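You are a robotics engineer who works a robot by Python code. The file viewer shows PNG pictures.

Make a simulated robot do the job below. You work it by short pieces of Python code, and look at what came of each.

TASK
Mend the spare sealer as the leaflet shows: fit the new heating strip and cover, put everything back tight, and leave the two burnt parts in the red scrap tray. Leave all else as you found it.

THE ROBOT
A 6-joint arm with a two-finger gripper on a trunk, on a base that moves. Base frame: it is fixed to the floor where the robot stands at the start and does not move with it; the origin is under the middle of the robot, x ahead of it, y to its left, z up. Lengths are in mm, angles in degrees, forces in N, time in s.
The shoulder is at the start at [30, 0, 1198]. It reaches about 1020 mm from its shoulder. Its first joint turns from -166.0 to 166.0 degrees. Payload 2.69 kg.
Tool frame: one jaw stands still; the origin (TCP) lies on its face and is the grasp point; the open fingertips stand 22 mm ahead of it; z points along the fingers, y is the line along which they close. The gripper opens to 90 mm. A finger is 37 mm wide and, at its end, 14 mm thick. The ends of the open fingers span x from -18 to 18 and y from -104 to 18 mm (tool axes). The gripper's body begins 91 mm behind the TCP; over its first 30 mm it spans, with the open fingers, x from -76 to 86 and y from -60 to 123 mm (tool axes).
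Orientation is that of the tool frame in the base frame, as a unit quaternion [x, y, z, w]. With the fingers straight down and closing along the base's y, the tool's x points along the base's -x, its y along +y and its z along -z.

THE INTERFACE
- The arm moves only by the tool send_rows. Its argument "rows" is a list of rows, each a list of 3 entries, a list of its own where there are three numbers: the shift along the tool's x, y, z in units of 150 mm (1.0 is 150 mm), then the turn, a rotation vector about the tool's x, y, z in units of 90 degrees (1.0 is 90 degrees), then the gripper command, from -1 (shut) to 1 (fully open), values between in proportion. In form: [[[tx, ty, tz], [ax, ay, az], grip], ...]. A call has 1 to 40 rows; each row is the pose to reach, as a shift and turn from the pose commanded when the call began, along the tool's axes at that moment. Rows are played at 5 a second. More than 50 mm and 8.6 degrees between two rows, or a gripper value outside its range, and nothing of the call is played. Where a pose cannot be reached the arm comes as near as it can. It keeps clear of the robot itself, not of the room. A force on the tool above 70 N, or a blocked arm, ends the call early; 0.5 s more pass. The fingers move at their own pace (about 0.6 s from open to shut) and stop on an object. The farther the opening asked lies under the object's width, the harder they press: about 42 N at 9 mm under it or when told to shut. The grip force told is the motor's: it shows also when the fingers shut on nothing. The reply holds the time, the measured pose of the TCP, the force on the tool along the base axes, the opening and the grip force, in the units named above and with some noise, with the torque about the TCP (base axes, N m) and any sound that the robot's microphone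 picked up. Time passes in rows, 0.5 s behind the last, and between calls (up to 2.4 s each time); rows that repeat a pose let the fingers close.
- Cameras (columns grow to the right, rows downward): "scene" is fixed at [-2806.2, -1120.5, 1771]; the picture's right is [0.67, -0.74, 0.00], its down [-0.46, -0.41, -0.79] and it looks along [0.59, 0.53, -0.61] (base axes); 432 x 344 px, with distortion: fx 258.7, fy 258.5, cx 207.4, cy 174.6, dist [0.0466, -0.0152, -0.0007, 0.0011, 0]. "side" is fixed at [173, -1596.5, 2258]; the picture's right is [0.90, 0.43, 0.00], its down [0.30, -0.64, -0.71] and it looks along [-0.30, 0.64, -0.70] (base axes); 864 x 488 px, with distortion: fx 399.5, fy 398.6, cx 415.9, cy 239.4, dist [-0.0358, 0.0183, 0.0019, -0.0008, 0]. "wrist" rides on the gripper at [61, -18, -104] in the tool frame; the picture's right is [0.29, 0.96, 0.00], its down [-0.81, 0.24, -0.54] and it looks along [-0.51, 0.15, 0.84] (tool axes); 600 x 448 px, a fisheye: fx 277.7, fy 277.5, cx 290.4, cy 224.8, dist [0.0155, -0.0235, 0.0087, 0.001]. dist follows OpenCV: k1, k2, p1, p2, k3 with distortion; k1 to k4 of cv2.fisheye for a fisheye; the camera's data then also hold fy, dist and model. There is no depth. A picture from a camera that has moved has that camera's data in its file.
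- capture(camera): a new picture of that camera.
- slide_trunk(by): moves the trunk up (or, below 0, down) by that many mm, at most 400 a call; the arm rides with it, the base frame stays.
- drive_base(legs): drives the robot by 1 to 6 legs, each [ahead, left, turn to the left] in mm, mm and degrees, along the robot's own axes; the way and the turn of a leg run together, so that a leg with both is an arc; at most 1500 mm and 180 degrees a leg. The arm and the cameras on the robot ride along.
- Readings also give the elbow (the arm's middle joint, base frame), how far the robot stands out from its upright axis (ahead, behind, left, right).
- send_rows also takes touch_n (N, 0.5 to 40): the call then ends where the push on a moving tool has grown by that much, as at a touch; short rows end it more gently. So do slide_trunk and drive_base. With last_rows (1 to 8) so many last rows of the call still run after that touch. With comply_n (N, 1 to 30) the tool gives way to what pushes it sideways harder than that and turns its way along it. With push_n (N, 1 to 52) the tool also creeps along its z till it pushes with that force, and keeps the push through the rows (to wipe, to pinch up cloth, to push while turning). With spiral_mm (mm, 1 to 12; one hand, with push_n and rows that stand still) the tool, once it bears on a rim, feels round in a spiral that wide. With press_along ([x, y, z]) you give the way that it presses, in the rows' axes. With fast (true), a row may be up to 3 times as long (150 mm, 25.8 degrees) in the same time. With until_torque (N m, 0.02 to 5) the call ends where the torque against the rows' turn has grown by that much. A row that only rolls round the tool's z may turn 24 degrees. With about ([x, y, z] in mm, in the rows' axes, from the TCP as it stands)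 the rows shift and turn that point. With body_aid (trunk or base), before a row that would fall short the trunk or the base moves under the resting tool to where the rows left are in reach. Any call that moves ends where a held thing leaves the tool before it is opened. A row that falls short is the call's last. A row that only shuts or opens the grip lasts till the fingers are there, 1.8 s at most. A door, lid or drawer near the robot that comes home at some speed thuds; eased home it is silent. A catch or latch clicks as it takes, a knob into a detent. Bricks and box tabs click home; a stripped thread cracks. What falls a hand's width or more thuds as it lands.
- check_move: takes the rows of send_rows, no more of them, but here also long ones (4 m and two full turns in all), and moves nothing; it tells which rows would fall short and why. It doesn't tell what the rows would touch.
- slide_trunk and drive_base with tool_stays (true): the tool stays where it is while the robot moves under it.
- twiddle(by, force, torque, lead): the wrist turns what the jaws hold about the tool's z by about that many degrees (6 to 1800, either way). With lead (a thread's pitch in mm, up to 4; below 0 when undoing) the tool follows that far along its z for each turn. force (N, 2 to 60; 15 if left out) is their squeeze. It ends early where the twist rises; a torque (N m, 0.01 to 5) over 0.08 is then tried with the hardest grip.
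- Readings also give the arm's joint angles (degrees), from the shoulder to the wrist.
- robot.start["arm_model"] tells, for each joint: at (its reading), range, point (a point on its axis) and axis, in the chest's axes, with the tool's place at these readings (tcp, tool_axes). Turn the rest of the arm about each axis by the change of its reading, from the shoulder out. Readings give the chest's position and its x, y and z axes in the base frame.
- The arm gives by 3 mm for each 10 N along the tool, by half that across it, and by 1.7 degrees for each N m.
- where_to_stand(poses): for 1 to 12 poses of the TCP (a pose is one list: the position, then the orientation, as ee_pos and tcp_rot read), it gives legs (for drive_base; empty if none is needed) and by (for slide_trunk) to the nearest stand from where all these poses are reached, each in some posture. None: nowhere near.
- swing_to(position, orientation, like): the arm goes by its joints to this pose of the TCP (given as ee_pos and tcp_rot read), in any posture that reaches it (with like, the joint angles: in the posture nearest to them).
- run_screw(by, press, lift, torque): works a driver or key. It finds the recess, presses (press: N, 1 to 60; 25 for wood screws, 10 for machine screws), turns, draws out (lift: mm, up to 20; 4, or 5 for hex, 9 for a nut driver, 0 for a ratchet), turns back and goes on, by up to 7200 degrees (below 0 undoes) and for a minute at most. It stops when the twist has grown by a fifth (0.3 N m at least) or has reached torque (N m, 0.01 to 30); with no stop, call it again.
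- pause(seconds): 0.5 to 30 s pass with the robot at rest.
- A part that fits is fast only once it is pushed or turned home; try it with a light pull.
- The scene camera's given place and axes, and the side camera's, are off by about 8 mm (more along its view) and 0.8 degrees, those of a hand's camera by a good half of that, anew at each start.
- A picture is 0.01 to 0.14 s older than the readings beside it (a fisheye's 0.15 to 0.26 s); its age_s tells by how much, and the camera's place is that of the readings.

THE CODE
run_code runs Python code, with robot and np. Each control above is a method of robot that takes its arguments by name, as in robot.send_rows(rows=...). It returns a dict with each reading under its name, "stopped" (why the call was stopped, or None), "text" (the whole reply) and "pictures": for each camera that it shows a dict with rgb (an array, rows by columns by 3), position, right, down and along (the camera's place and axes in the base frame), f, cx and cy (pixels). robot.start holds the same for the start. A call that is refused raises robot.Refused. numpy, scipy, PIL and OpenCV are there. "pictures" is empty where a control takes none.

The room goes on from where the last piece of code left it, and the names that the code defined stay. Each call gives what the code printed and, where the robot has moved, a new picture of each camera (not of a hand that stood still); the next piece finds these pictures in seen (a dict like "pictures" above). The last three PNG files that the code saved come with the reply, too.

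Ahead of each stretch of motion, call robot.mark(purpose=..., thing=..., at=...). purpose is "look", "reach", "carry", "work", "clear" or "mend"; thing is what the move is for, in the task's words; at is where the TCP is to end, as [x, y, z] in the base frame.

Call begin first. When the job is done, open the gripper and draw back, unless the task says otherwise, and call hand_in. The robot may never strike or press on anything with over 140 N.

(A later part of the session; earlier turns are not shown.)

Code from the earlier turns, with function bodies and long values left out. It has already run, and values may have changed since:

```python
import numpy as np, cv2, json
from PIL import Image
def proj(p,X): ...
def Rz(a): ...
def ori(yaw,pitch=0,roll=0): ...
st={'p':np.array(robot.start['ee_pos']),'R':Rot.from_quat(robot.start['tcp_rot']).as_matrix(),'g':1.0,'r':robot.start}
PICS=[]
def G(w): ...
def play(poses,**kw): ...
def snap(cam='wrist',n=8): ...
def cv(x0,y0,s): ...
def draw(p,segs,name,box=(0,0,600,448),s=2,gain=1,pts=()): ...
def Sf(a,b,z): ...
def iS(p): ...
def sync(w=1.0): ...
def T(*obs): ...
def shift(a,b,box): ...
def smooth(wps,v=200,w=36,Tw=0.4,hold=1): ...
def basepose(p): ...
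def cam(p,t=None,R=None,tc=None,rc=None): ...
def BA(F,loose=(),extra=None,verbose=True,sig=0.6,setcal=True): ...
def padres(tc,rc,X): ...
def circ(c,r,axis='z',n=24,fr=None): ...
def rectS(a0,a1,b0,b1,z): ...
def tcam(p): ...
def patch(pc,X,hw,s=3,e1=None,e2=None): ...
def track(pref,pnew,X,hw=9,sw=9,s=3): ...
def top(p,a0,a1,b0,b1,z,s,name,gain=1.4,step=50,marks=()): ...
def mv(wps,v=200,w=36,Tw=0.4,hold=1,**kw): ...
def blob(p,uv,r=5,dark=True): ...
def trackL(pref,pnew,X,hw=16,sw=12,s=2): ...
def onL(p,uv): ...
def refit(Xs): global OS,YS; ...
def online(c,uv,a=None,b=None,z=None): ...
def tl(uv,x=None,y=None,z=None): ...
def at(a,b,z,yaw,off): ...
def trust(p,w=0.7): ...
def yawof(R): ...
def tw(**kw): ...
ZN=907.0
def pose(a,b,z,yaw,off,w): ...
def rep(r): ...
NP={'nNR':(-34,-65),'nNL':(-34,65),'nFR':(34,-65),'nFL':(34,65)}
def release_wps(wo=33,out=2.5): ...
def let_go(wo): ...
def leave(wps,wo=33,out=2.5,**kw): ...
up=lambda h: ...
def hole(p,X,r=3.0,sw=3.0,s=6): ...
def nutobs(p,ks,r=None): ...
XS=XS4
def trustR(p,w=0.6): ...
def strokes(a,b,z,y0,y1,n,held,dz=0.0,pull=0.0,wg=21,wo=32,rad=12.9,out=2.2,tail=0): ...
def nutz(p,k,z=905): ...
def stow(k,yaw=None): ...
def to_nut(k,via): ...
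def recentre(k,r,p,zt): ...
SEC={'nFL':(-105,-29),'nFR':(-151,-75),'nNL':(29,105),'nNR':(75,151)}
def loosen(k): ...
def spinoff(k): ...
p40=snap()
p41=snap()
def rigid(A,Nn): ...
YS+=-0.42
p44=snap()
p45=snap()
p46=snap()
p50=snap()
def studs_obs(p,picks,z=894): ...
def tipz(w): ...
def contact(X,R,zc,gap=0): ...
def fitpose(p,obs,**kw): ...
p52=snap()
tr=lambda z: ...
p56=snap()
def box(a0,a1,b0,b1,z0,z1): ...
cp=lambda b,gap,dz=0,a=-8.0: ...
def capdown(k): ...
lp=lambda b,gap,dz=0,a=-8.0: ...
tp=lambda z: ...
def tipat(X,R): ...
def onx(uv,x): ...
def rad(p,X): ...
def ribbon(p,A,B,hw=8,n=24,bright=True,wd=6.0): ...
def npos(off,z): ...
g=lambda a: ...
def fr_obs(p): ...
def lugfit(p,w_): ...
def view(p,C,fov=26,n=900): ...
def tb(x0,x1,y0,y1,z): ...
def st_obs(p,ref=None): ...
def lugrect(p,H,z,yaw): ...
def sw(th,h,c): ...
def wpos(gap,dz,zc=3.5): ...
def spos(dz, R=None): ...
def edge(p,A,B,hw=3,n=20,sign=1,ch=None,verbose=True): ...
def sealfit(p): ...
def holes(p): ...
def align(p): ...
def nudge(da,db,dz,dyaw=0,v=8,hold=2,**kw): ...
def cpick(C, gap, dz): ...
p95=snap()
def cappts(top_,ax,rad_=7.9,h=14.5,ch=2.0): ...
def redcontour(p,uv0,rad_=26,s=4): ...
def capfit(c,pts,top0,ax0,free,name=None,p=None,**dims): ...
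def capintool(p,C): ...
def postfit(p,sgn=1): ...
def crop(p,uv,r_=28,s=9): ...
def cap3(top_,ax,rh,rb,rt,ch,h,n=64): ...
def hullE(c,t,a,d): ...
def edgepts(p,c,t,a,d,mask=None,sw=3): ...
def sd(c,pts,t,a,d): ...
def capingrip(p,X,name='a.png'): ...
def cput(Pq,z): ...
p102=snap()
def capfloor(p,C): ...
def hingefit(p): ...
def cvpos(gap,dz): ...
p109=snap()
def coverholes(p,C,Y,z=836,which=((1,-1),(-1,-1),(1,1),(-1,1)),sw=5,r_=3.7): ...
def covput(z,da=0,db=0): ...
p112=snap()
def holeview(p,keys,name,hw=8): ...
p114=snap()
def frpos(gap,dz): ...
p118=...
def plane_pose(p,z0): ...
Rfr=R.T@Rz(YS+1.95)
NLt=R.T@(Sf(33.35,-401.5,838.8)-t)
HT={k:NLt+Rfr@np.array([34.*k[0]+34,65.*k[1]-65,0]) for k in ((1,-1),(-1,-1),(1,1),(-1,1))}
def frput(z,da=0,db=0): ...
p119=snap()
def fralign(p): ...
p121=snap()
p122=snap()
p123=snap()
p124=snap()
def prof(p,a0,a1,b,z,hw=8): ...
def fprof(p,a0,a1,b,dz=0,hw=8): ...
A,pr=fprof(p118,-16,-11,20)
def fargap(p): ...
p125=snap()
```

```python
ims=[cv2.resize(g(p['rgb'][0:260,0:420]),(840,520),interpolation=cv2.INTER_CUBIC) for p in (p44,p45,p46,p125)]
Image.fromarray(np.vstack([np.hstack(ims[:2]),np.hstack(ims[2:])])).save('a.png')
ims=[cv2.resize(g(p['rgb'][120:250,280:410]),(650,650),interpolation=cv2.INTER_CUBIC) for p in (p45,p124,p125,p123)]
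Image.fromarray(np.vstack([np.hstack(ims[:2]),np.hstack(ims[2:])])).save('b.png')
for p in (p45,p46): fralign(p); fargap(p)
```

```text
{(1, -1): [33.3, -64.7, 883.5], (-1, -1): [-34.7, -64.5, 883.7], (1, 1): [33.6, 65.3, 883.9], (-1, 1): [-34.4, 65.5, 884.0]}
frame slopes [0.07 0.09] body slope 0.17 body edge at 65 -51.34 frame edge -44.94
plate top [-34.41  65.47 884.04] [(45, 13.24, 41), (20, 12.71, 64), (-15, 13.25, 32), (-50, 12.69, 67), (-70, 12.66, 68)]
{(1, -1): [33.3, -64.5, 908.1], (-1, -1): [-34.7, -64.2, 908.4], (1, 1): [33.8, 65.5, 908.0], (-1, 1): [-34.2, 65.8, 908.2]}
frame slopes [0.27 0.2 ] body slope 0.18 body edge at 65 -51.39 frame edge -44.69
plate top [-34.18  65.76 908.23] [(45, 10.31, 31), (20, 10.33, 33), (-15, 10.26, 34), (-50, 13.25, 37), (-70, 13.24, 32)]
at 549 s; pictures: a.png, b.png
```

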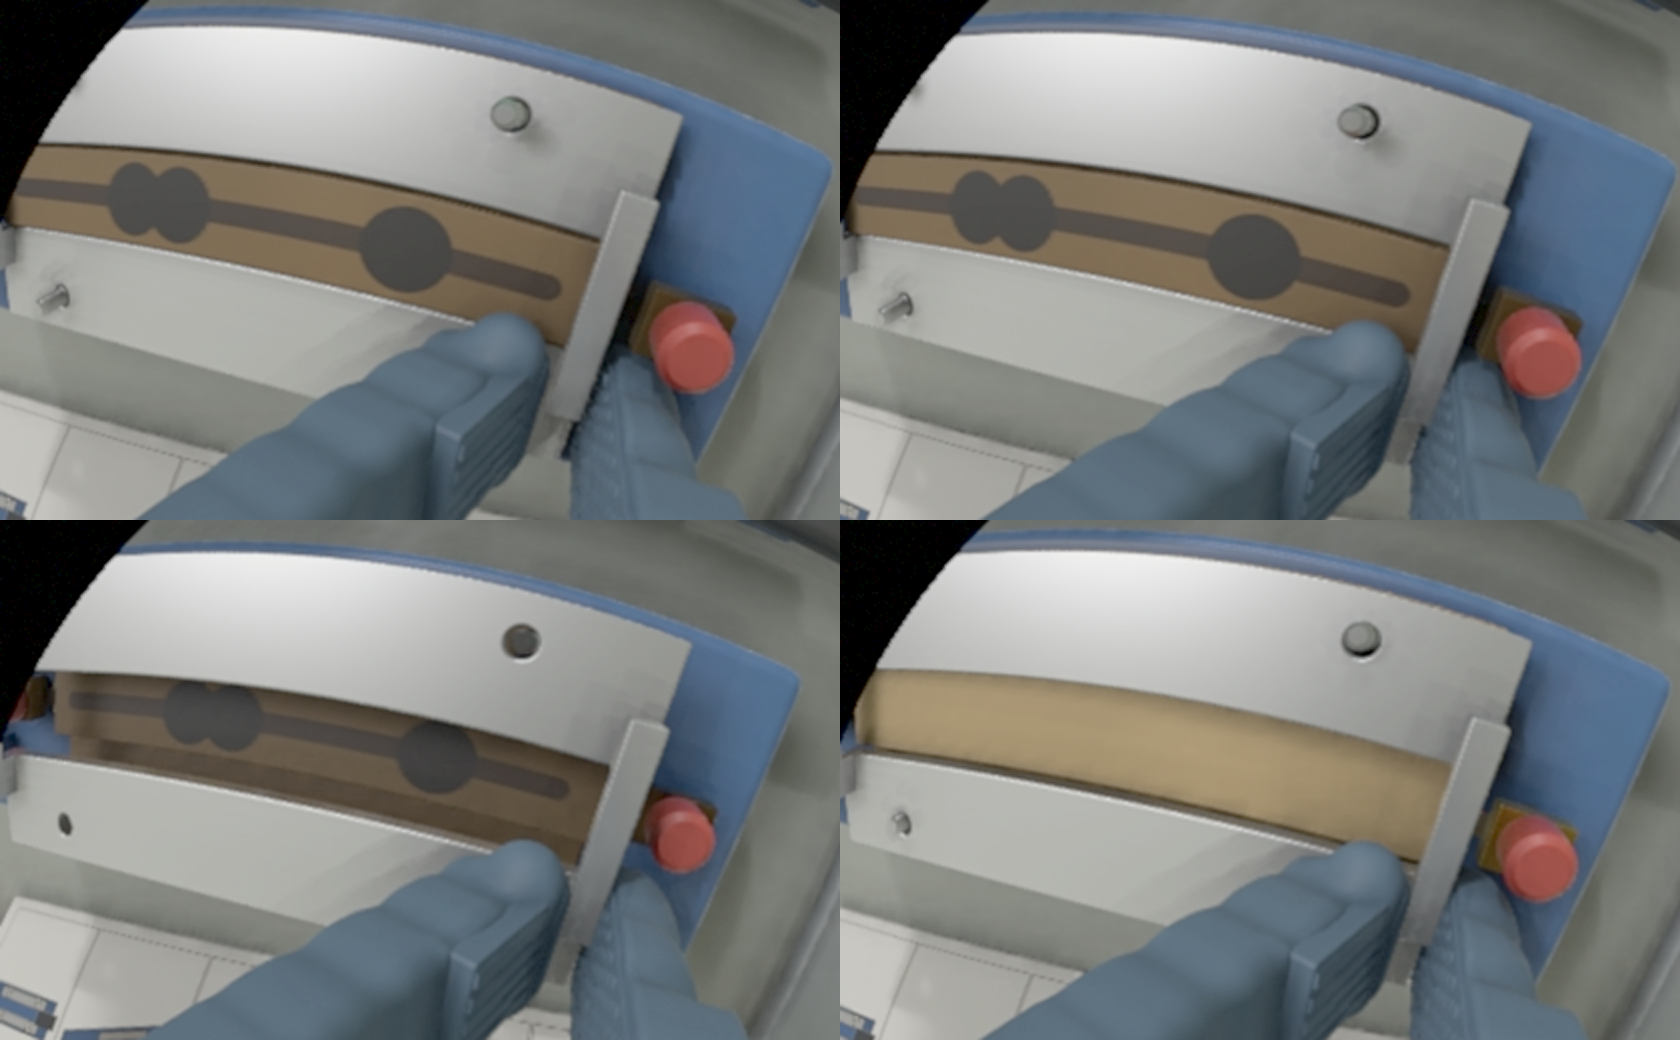

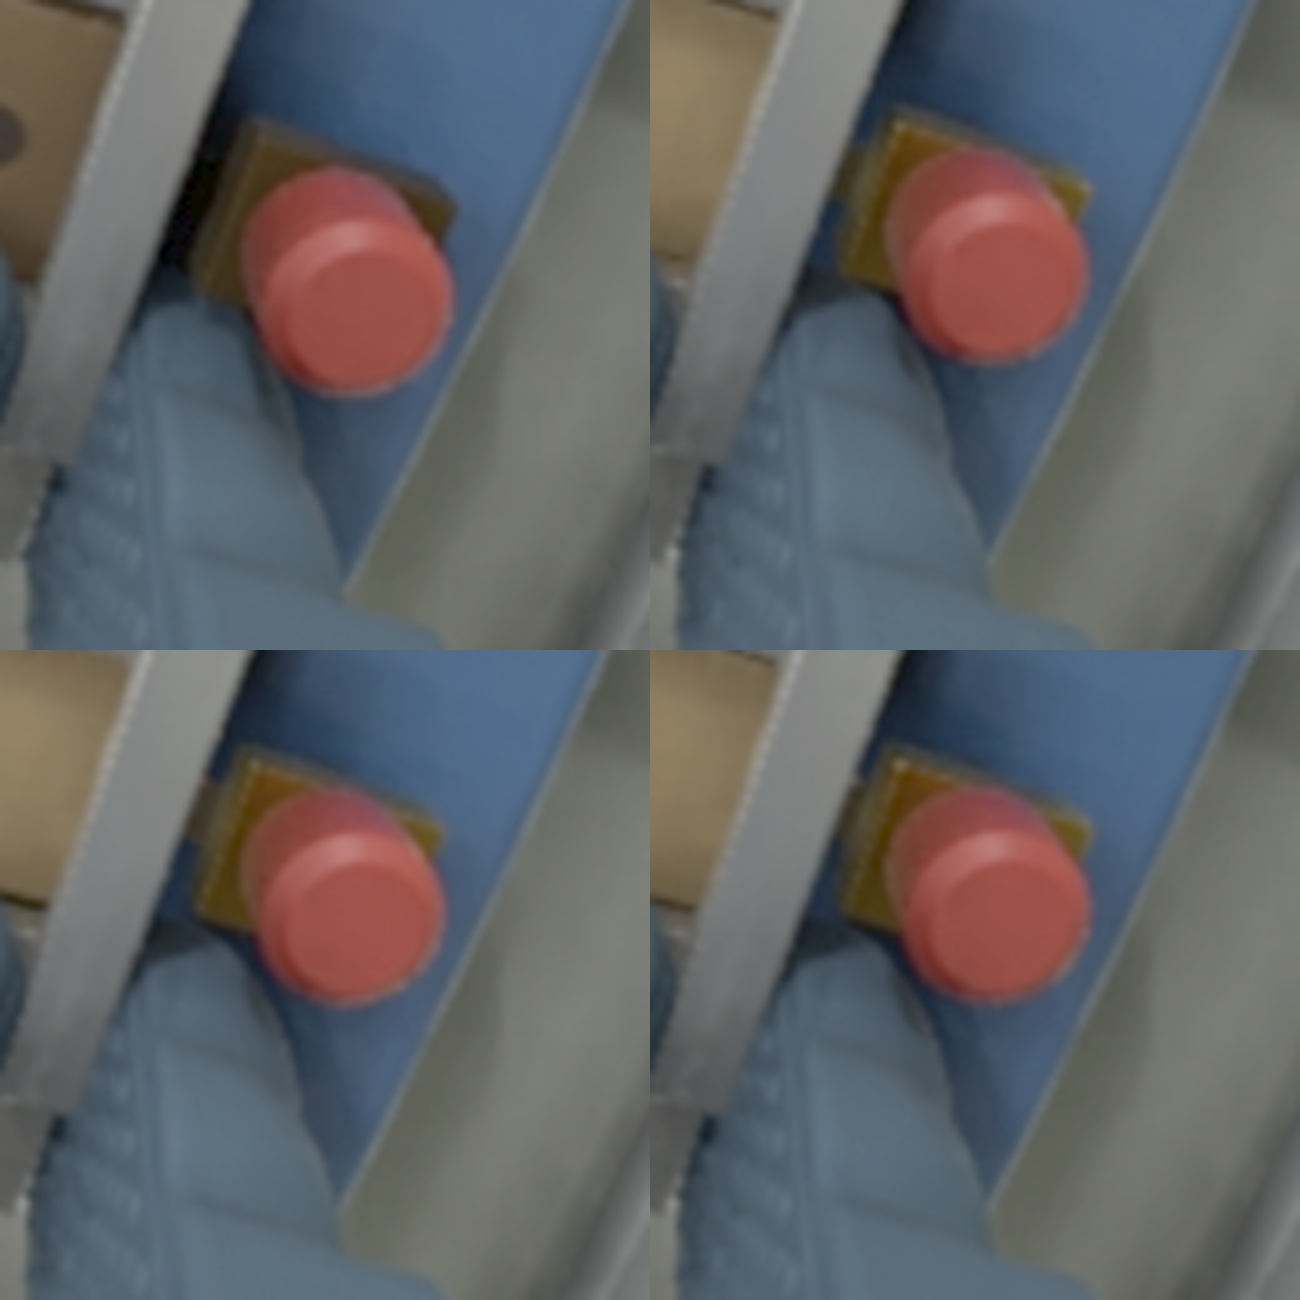

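```python
for p,n in ((p114,114),(p52,52),(p50,50)):
    print(n,iS(cam(p)['position']).round(1))
    for b in (-75,-45,55,80):
        A,pr=prof(p,-18,-9,b,885,5); R_=pr[:,0]; d=np.gradient(R_); i=np.abs(d).argmax(); 
        A2,pr2=prof(p,8,16,b,885,5); d2=np.gradient(pr2[:,0]); j=d2.argmin()
        print(b,'near',A[i],d[i].round(1),'far',A2[j],d2[j].round(1),'w',A2[j]-A[i])
for b in (45,0,-50):
    for p,n in ((p45,45),(p123,123),(p124,124),(p125,125)):
        A,pr=fprof(p,-15.5,-10.5,b); print(n,b,pr[:,0].round().astype(int).tolist())
for b in (45,0,-50):
    A,pr=fprof(p45,11,16,b); print(45,b,pr[:,0].round().astype(int).tolist())
ims=[cv2.resize(g(p['rgb']),(900,672),interpolation=cv2.INTER_CUBIC) for p in (p50,p109,p112,p56)]
Image.fromarray(np.vstack([np.hstack(ims[:2]),np.hstack(ims[2:])])).save('a.png')
```

```text
114 [  31.2  -62.1 1000.6]
-75 near -14.5 9.7 far 10.5 -19.2 w 25.0
-45 near -14.5 8.5 far 10.5 -15.8 w 25.0
55 near -14.25 3.5 far 11.0 -8.8 w 25.25
80 near -14.25 4.6 far 11.0 -9.4 w 25.25
52 [  24.7  -61.9 1002.6]
-75 near -15.75 5.5 far 9.25 -12.6 w 25.0
-45 near -15.75 5.3 far 9.5 -10.1 w 25.25
55 near -12.5 -5.1 far 9.75 -5.5 w 22.25
80 near -15.5 3.0 far 9.75 -7.3 w 25.25
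50 [ -28.1  -62.5 1042.2]
-75 near -12.0 8.5 far 12.75 -6.1 w 24.75
-45 near -12.0 7.7 far 12.75 -5.4 w 24.75
55 near -12.0 4.6 far 13.5 -4.5 w 25.5
80 near -12.0 3.2 far 13.5 -4.1 w 25.5
45 45 [126, 125, 125, 125, 125, 125, 122, 112, 93, 68, 44, 27, 21, 24, 33, 45, 59, 71, 77, 78, 77]
123 45 [129, 128, 128, 129, 129, 128, 122, 108, 86, 65, 55, 60, 70, 77, 80, 82, 83, 85, 87, 88, 90]
124 45 [134, 133, 133, 134, 134, 133, 127, 112, 88, 61, 41, 37, 50, 68, 82, 89, 91, 92, 93, 94, 95]
125 45 [135, 135, 135, 135, 135, 134, 127, 113, 95, 81, 74, 73, 76, 79, 81, 83, 86, 88, 90, 93, 95]
45 0 [151, 150, 148, 147, 147, 147, 143, 130, 107, 77, 49, 28, 18, 19, 27, 38, 51, 64, 73, 76, 76]
123 0 [151, 150, 150, 151, 151, 149, 140, 121, 96, 73, 62, 66, 77, 84, 88, 90, 91, 93, 94, 96, 98]
124 0 [156, 156, 156, 157, 157, 154, 144, 123, 95, 64, 41, 36, 49, 70, 88, 97, 101, 102, 102, 103, 104]
125 0 [158, 157, 157, 158, 158, 154, 144, 124, 101, 85, 78, 80, 84, 88, 91, 94, 96, 99, 100, 102, 104]
45 -50 [138, 137, 137, 137, 136, 134, 129, 116, 96, 71, 48, 31, 21, 20, 26, 36, 49, 61, 70, 75, 76]
123 -50 [139, 139, 140, 140, 140, 137, 131, 116, 95, 77, 69, 70, 75, 80, 85, 87, 89, 91, 93, 96, 98]
124 -50 [143, 143, 144, 144, 144, 141, 133, 115, 91, 66, 48, 42, 51, 68, 85, 95, 99, 101, 102, 104, 106]
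125 -50 [145, 145, 145, 146, 145, 140, 131, 114, 95, 81, 76, 79, 84, 89, 92, 94, 96, 99, 101, 104, 107]
45 45 [59, 63, 67, 70, 71, 72, 70, 67, 62, 62, 73, 94, 120, 138, 140, 130, 118, 110, 106, 106, 107]
45 0 [74, 74, 74, 74, 74, 74, 72, 69, 65, 64, 74, 95, 122, 146, 156, 151, 138, 128, 122, 121, 123]
45 -50 [75, 75, 75, 75, 75, 75, 74, 71, 68, 68, 74, 88, 107, 126, 137, 136, 129, 122, 118, 117, 117]
at 549 s; pictures: a.png
```

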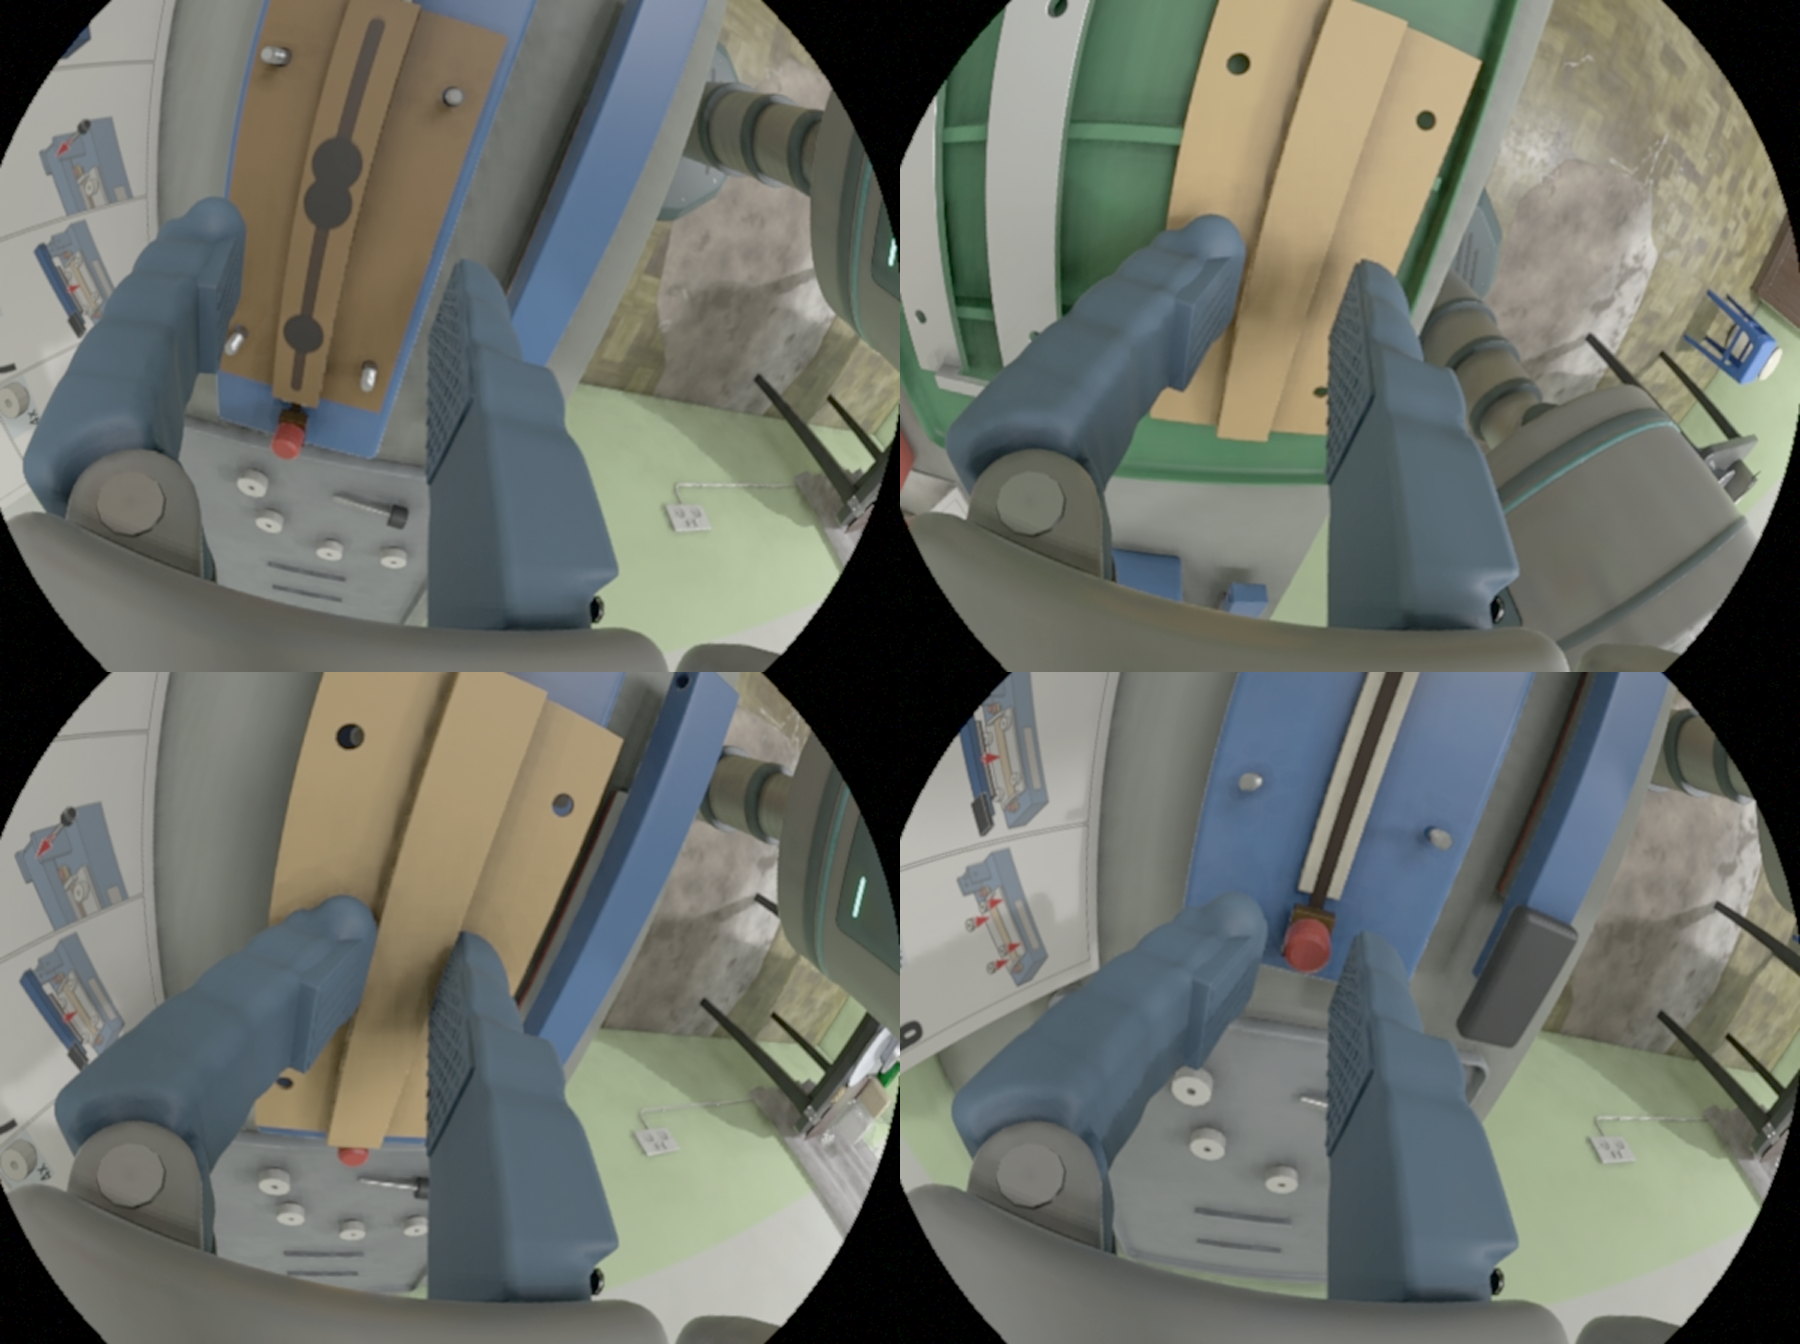

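```python
r=nudge(-0.15,0,-9.0,0,v=7,touch_n=4.5,hold=1)
p126=snap();fitpose(p126,[]);fralign(p126);fargap(p126)
```

```text
t 551.3 pos [608.7, 107.2, 898.1] F [0.8, 0.5, -1.3] T [0.15, -0.15, 0.04] w 7.7 ff 41.7 J [-10.5, 50.6, 0.0, 94.9, 0.4, 34.0, 31.6] stop stopped in row 8: the force on the tool changed by as much as was asked; the commanded pose now lies on the row's line, as far along as the tool got
    joints allow a turn about the tool's z of: [140.0, -200.0] | stopped in row 8: the force on the tool changed by as much as was asked; the commanded pose now lies on the row's line, as far along as the tool got
    S [ 28.2  98.  898.1] err [0.4 0.1 4. ] rot err [0.   0.02 0.16] F(S) [ 0.6  0.8 -1.3]
fit tcp [ 27.7  98.  897.7] d [-0.5 -0.3 -0.1] [ 0.02 -0.01 -0.05] res [] leaf 2 0.09
{(1, -1): [34.5, -64.7, 883.8], (-1, -1): [-33.5, -64.9, 883.8], (1, 1): [34.2, 65.3, 883.9], (-1, 1): [-33.8, 65.1, 883.9]}
frame slopes [-0.37 -0.16] body slope 0.04 body edge at 65 -51.74 frame edge -44.98
plate top [-33.84  65.14 883.93] [(45, 12.64, 81), (20, 12.66, 80), (-15, 12.67, 84), (-50, 12.63, 90), (-70, 12.63, 91)]
at 551 s; pictures: scene, wrist, side
```

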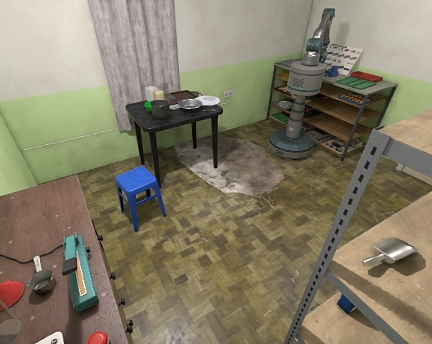

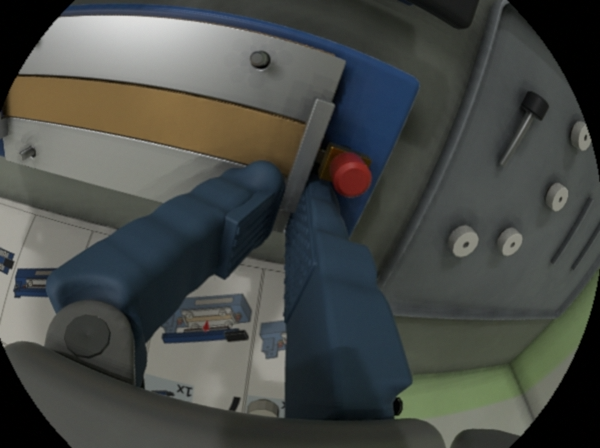

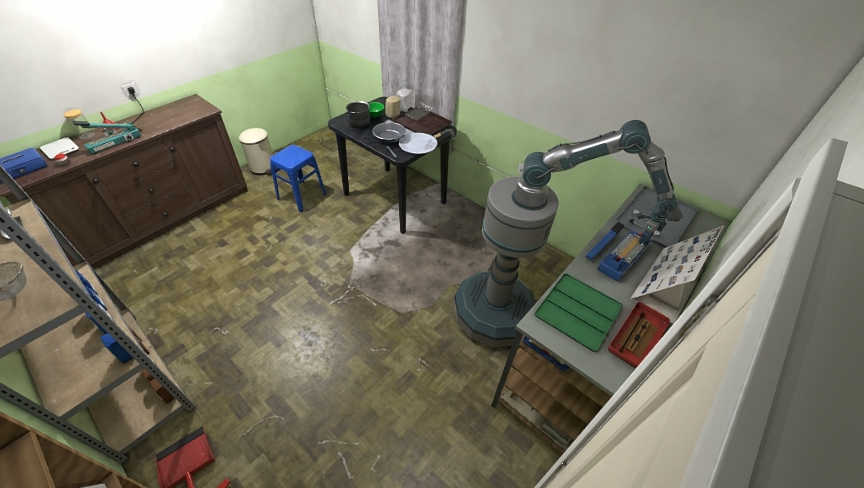

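```python
NT={'nFL':(25,325),'nFR':(42,262),'nNL':(-42,355),'nNR':(-108,346)}
for p,n in ((p119,119),(p126,126),(p114,114),(p95,95),(p102,102)):
    o={}
    for k,(a,b) in NT.items():
        try:
            uv,off,sc=hole(p,Sf(a,b,841),sw=7); o[k]=((np.array([a,b])+off).round(1).tolist(),round(sc,2))
        except Exception as e: o[k]=None
    print(n,iS(cam(p)['position']).round(0),o)
top(p119,-150,90,200,400,841,4,'a.png',step=20,marks=[(a,b,13) for a,b in NT.values()]);
print(XS.keys()); print(SEC,ZN)
```

```text
119 [ -35.   76. 1027.] {'nFL': ([24.3, 321.6], 0.57), 'nFR': ([40.6, 260.2], 0.6), 'nNL': ([-41.1, 354.2], 0.56), 'nNR': ([-108.6, 344.1], 0.59)}
126 [ -35.   77. 1004.] {'nFL': ([24.1, 320.5], 0.53), 'nFR': ([40.3, 259.4], 0.61), 'nNL': ([-40.9, 352.7], 0.53), 'nNR': ([-108.0, 342.7], 0.58)}
114 [  31.  -62. 1001.] {'nFL': ([24.1, 319.4], 0.35), 'nFR': ([39.9, 258.9], 0.44), 'nNL': ([-40.4, 351.9], 0.38), 'nNR': ([-107.9, 341.8], 0.33)}
95 [-41. 240. 969.] {'nFL': ([22.4, 322.5], 0.74), 'nFR': ([38.5, 262.1], 0.78), 'nNL': ([-48.6, 360.4], 0.36), 'nNR': ([-103.4, 342.3], 0.32)}
102 [-61. 344. 971.] {'nFL': ([21.5, 329.3], 0.32), 'nFR': ([34.6, 254.6], 0.0), 'nNL': ([-41.5, 356.1], 0.87), 'nNR': ([-108.7, 345.7], 0.86)}
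dict_keys(['nNR', 'nNL', 'nFR', 'nFL', 'cheekFR', 'cheekFL', 'bodyFR', 'bodyFL', 'bodyNL', 'handleF', 'handleN', 'frameFR', 'frameFL', 'leafBR', 'leafBL', 'stripF', 'bodyNR', 'bodyNRb', 'frameNR', 'rib1F', 'rib1N', 'rib2F', 'rib2N', 'stripN', 'covNL', 'covFL', 'covFR', 'covNR', 'l7', 'l8', 'lpin', 'lk', 'l6', 'lh', 'l9', 'l3', 'l3b', 'lnut', 'lfa', 'lfb', 'lfr', 'l9b', 'fFL', 'fNL', 'fFR', 'fNR', 'bLug', 's_blug', 's_leafcorner', 's_redhole'])
{'nFL': (-105, -29), 'nFR': (-151, -75), 'nNL': (29, 105), 'nNR': (75, 151)} 907.0
at 551 s; pictures: a.png
```

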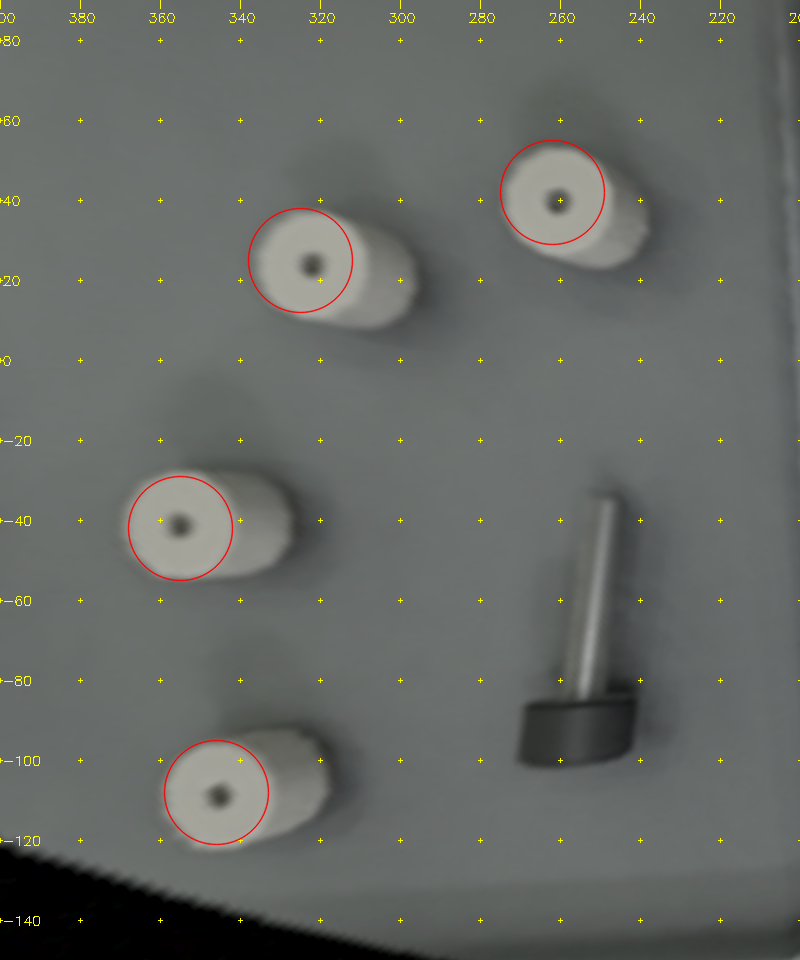

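```python
NT={'nFL':(23,323),'nFR':(39,262),'nNL':(-41.5,356),'nNR':(-108.7,345.7)}
robot.mark(purpose='reach',thing='thumb nut',at=at(*NT['nNR'],847,90,13).tolist())
a,b=NT['nNR']
r=leave([(up(14),None,None,50),(up(42),None,G(24),120),(at(-60,250,935,60,16),ori(YS+60),G(35)),(at(a,b-6,895,90,16),ori(YS+90),None),(at(a,b,872,90,16),None,None,110),(at(a,b,856,90,16),None,None,50)],wo=13,out=1.3,v=220,w=40,hold=1)
p127=snap();fitpose(p127,[])
for k in NT:
    uv,off,sc=hole(p127,Sf(*NT[k],840.3),sw=5); print(k,(np.array(NT[k])+off).round(1),round(sc,2))
```

```text
t 556.0 pos [557.2, 393.2, 855.4] F [0.2, 0.2, 0.8] T [0.01, -0.02, 0.02] w 34.7 ff 0.1 J [-36.8, 62.2, 0.0, 76.6, 0.0, 41.0, -31.7] stop None
    joints allow a turn about the tool's z of: [200.0, -140.0]
    S [-124.8  345.1  855.4] err [-0.1 -0.6 -0.6] rot err [0.   0.   0.05]
nFL [ 21.3 321.3] 0.71
nFR [ 39.7 267.1] 0.05
nNL [-42.4 352.7] 0.56
nNR [-109.2  342.9] 0.72
at 556 s; pictures: scene, wrist, side
```

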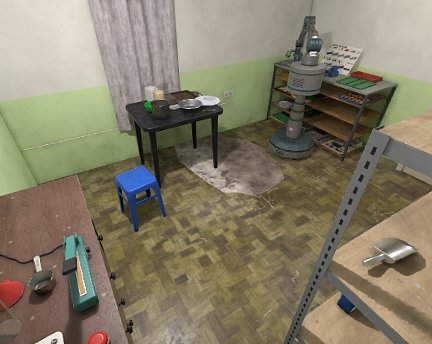

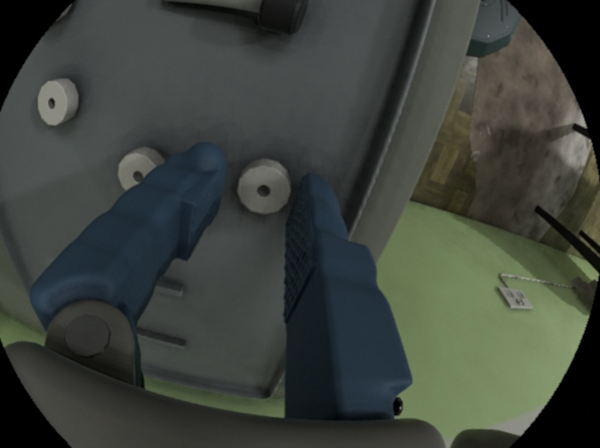

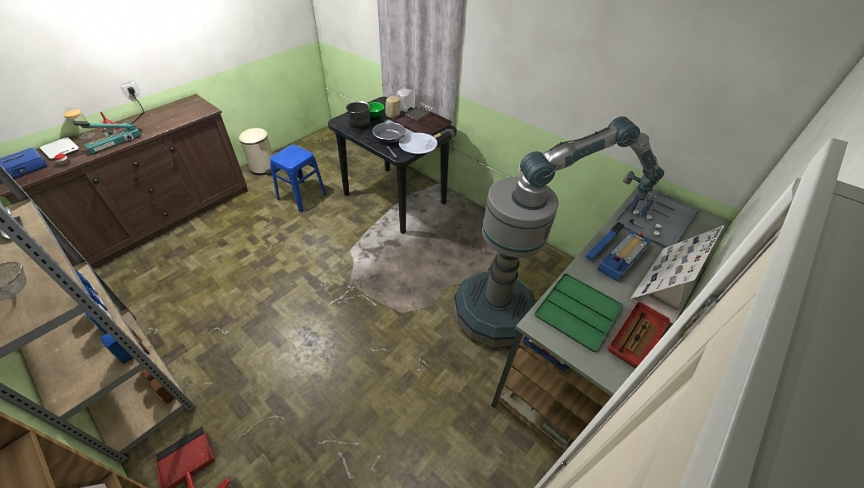

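```python
def nutpick(p,k,zt=840.3,zg=846.6):
    t,R=p['fit']; uv,off,sc=hole(p,Sf(*NT[k],zt),sw=5); C=Sf(*(np.array(NT[k])+off),zt)
    tgt=C+R[:,1]*13.4; tgt[2]=zg; d=tgt-t; print('nut',iS(C).round(1),round(sc,2),'tcp',iS(t).round(1),'move',(d@Rz(YS)).round(1))
    P=st['p']+d; dl=d.copy(); dl[2]=0; dy=R[:,1]*(dl@R[:,1])
    r=mv([(st['p']+dl-dy*0.6+[0,0,d[2]*0.6],None,None,22),(P,None,G(33),12)],Tw=0.2,hold=0)
    r=play([(P,st['R'],G(21))]*2)
    return r
r=nutpick(p127,'nNR')
p128=snap();fitpose(p128,[])
def nutin(p,zt):
    t,R=p['fit']; X=t-R[:,1]*12.9; X[2]=zt; uv,off,sc=hole(p,X,sw=4); C=X+Rz(YS)@np.r_[off,0]; v=R.T@(C-t); print('nut in tool',v.round(2),round(sc,2),'uv',np.round(uv,1)); return v
NV=nutin(p128,840.3); Image.fromarray(g(p128['rgb'][100:300,160:380])).resize((880,800),Image.BICUBIC).save('a.png')
```

```text
nut [-109.2  342.9  840.3] 0.72 tcp [-124.6  345.5  855.8] move [ 2.  -2.6 -9.2]
t 557.5 pos [558.5, 392.0, 846.8] F [0.3, 0.1, -0.3] T [-0.01, -0.02, 0.01] w 32.8 ff 0.1 J [-36.6, 62.9, 0.0, 76.7, 0.1, 39.9, -32.0] stop None
    joints allow a turn about the tool's z of: [200.0, -140.0]
    S [-123.2  344.4  846.8] err [-0.5  1.3  0. ] rot err [ 0.28 -0.19  0.12] F(S) [ 0.2  0.2 -0.3]
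t 558.5 pos [558.8, 392.3, 847.0] F [1.6, 0.3, -0.5] T [0.01, -0.01, 0.02] w 25.1 ff 17.9 J [-36.6, 63.0, 0.0, 76.5, 0.1, 40.2, -31.9] stop None
    mean force: [0.28, 0.21, -0.15] | joints allow a turn about the tool's z of: [200.0, -140.0]
nut in tool [ -0.89 -11.99   6.66] 0.69 uv [266.8 207. ]
at 559 s; pictures: scene, wrist, side, a.png
```

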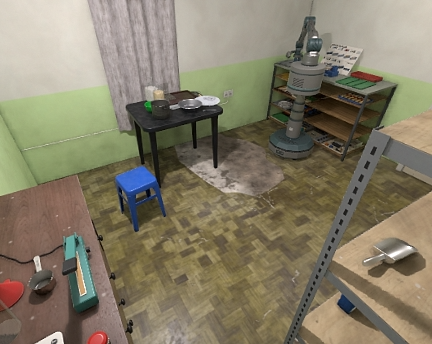

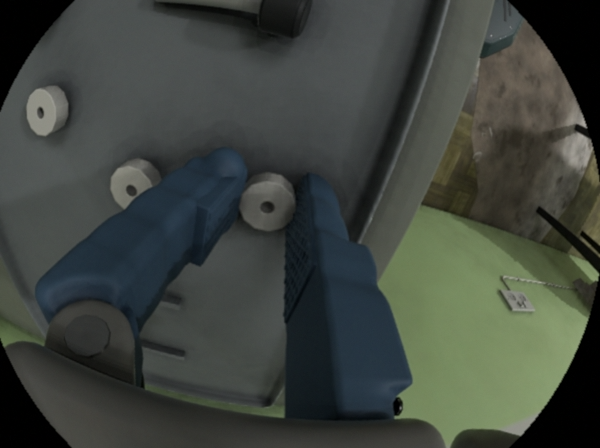

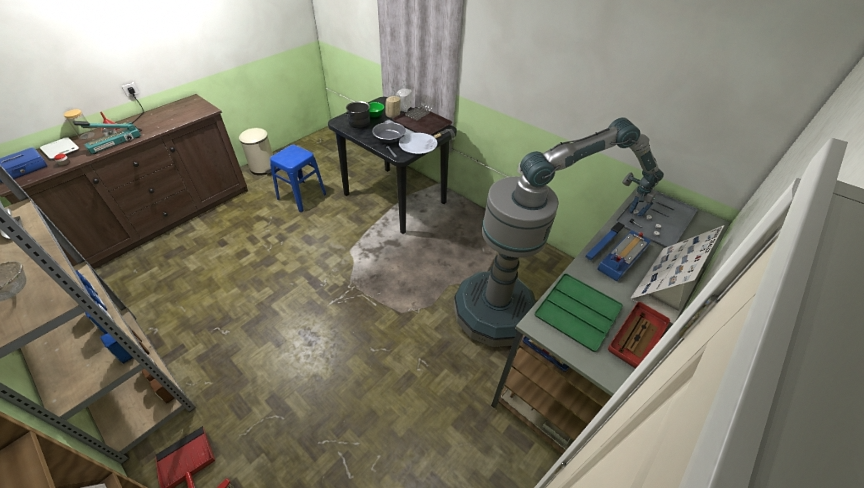

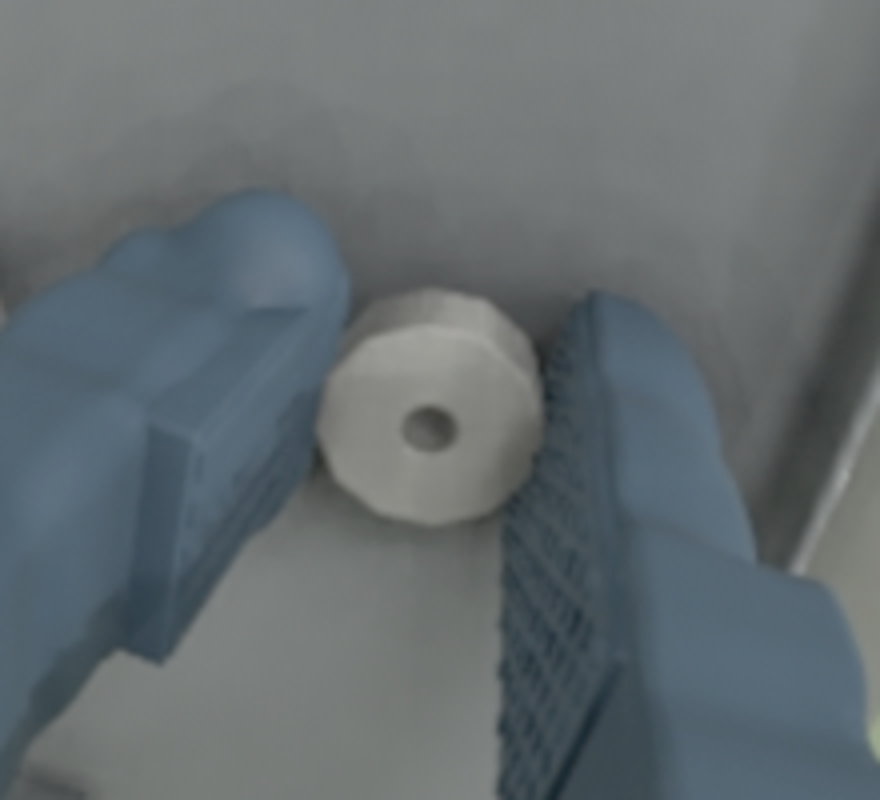

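```python
def nutat(k,z,yaw,v=None):
    v=NV if v is None else v; R=ori(YS+yaw); return Sf(*NP[k],z)-R@np.array([v[0],v[1],0])
k='nNR'; y1=SEC[k][1]
robot.mark(purpose='carry',thing='thumb nut',at=nutat(k,909,y1).tolist())
r=mv([(up(14),None,None,50),(up(70),None,None,150),(at(-50,150,952,115,13),ori(YS+115),None),(nutat(k,950,y1)+Rz(YS)@[0,25,0],ori(YS+y1),None),(nutat(k,936,y1),None,None,110),(nutat(k,921,y1),None,None,45)],v=220,w=40,hold=2)
p129=snap();fitpose(p129,[])
Image.fromarray(g(p129['rgb'])).resize((1200,896),Image.BICUBIC).save('a.png')
```

```text
t 563.2 pos [482.7, -29.8, 921.7] F [0.3, 0.4, -0.3] T [0.02, 0.01, 0.02] w 25.1 ff 17.9 J [3.7, 37.6, 0.0, 121.5, 0.3, 20.7, -133.2] stop None
    mean force: [0.11, 0.33, -0.35] | joints allow a turn about the tool's z of: [300.0, -40.0]
    S [-38.6 -75.7 921.7] err [0.4 0.2 0.7] rot err [ 0.11 -0.01 -0.26] F(S) [ 0.1  0.5 -0.3]
at 563 s; pictures: scene, wrist, side, a.png
```

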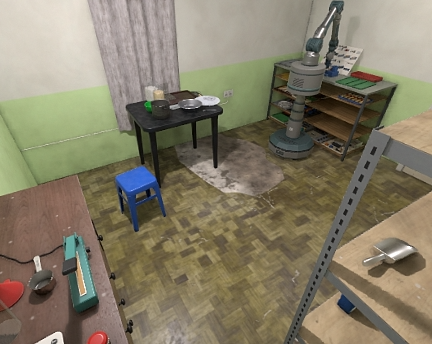

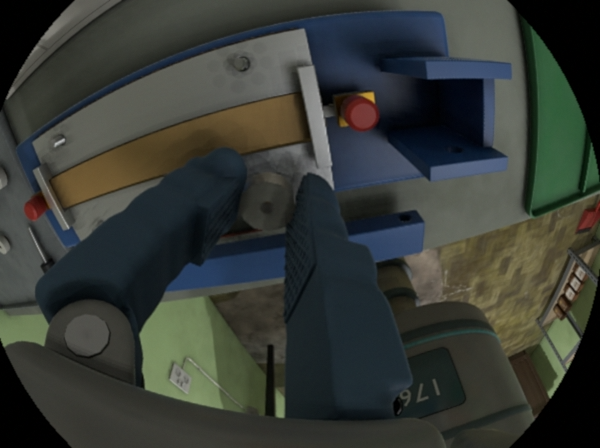

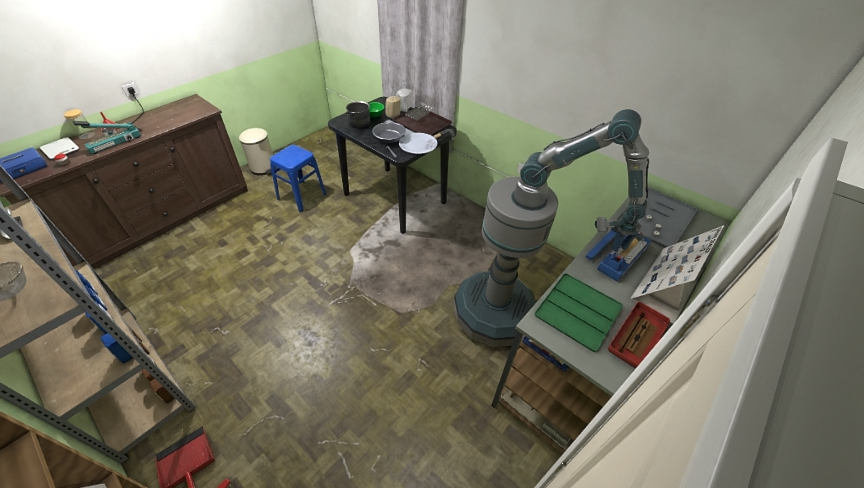

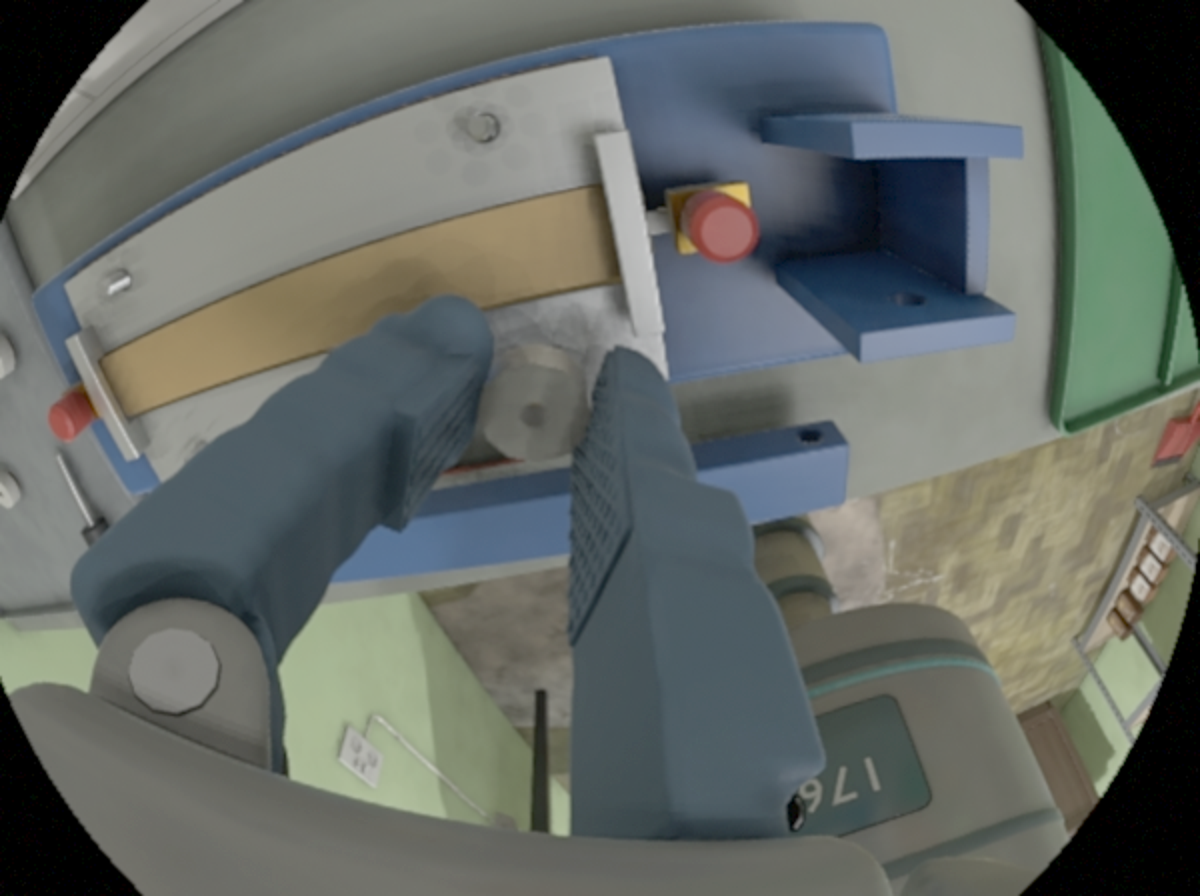

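```python
def zoom(p,Xs,name,curves=(),hw=20,s=10):
    ims=[]
    for X in Xs:
        u=proj(cam(p),Sf(*X)); b=np.array([int(u[0])-hw,int(u[1])-hw]); pad=cv2.copyMakeBorder(p['rgb'],60,60,60,60,0); im=cv2.resize(g(pad[b[1]+60:b[1]+60+2*hw,b[0]+60:b[0]+60+2*hw]),(2*hw*s,2*hw*s),interpolation=cv2.INTER_CUBIC)
        for cc in curves: cv2.polylines(im,[np.int32((proj(cam(p),np.array(cc))-b+.5)*s)],True,(255,0,0),1)
        ims.append(im)
    im=np.hstack(ims)
    if name: Image.fromarray(im).save(name)
    return im
p129['fit']=basepose(p129)
CUR=[circ((sa*34,sb*65,894),3) for sa in(-1,1) for sb in (-1,1)]+[circ((sa*34,sb*65,883.5),4) for sa in(-1,1) for sb in (-1,1)]+[circ((0,sb*115,903.5),7) for sb in (-1,1)]
a=zoom(p129,[(34,-65,894),(34,65,894),(0,-115,903.5),(0,115,903.5)],None,CUR)
b=zoom(p40,[(34,-65,894),(34,65,894),(0,-115,903.5),(-34,-65,900)],None,CUR+[circ((-34,-65,900.5),3)])
Image.fromarray(np.vstack([a,b])).save('a.png')
for X in [(20,-133.5,930.5),(20,-173.5,930.5),(-20,-133.5,930.5),(-20,-173.5,930.5),(0,-115,903.5),(34,-65,894),(-20,-154,916),(50,-177,875.5),(34,65,894),(0,115,903.5)]:
    for pr in (p40,):
        u,off,sc=track(pr,p129,Sf(*X),hw=8,sw=4); print(X,off.round(2),round(sc,2))
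for p,z in ((p40,900),(p40,903),(p41,905)): print(nutz(p,'nNR',z))
print(iS(p129['fit'][0]), iS(p129['fit'][0]+p129['fit'][1]@NV)); nutin(p129,p129['fit'][0][2]-NV[2])
```

```text
(20, -133.5, 930.5) [-2.24 -0.32] 0.97
(20, -173.5, 930.5) [-2.33 -4.  ] 0.31
(-20, -133.5, 930.5) [-2.39 -0.18] 0.98
(-20, -173.5, 930.5) [-2.35 -0.14] 0.79
(0, -115, 903.5) [-2.74 -0.37] 0.83
(34, -65, 894) [-2.03  0.01] 0.96
(-20, -154, 916) [-1.55  0.05] 1.0
(50, -177, 875.5) [ 2.03 -0.23] 0.92
(34, 65, 894) [-1.81 -0.37] 0.97
(0, 115, 903.5) [-1.31  0.35] 0.76
(array([-34.1, -65.2, 897.8]), 0.63)
(array([-34.1, -65.2, 897.7]), 0.63)
(array([-34.4, -66. , 910.6]), 0.48)
[-38.03 -75.6  920.95] [-32.94 -64.68 914.32]
nut in tool [ -1.22 -12.2    6.68] 0.47 uv [266.2 207.4]
at 563 s; pictures: a.png
```

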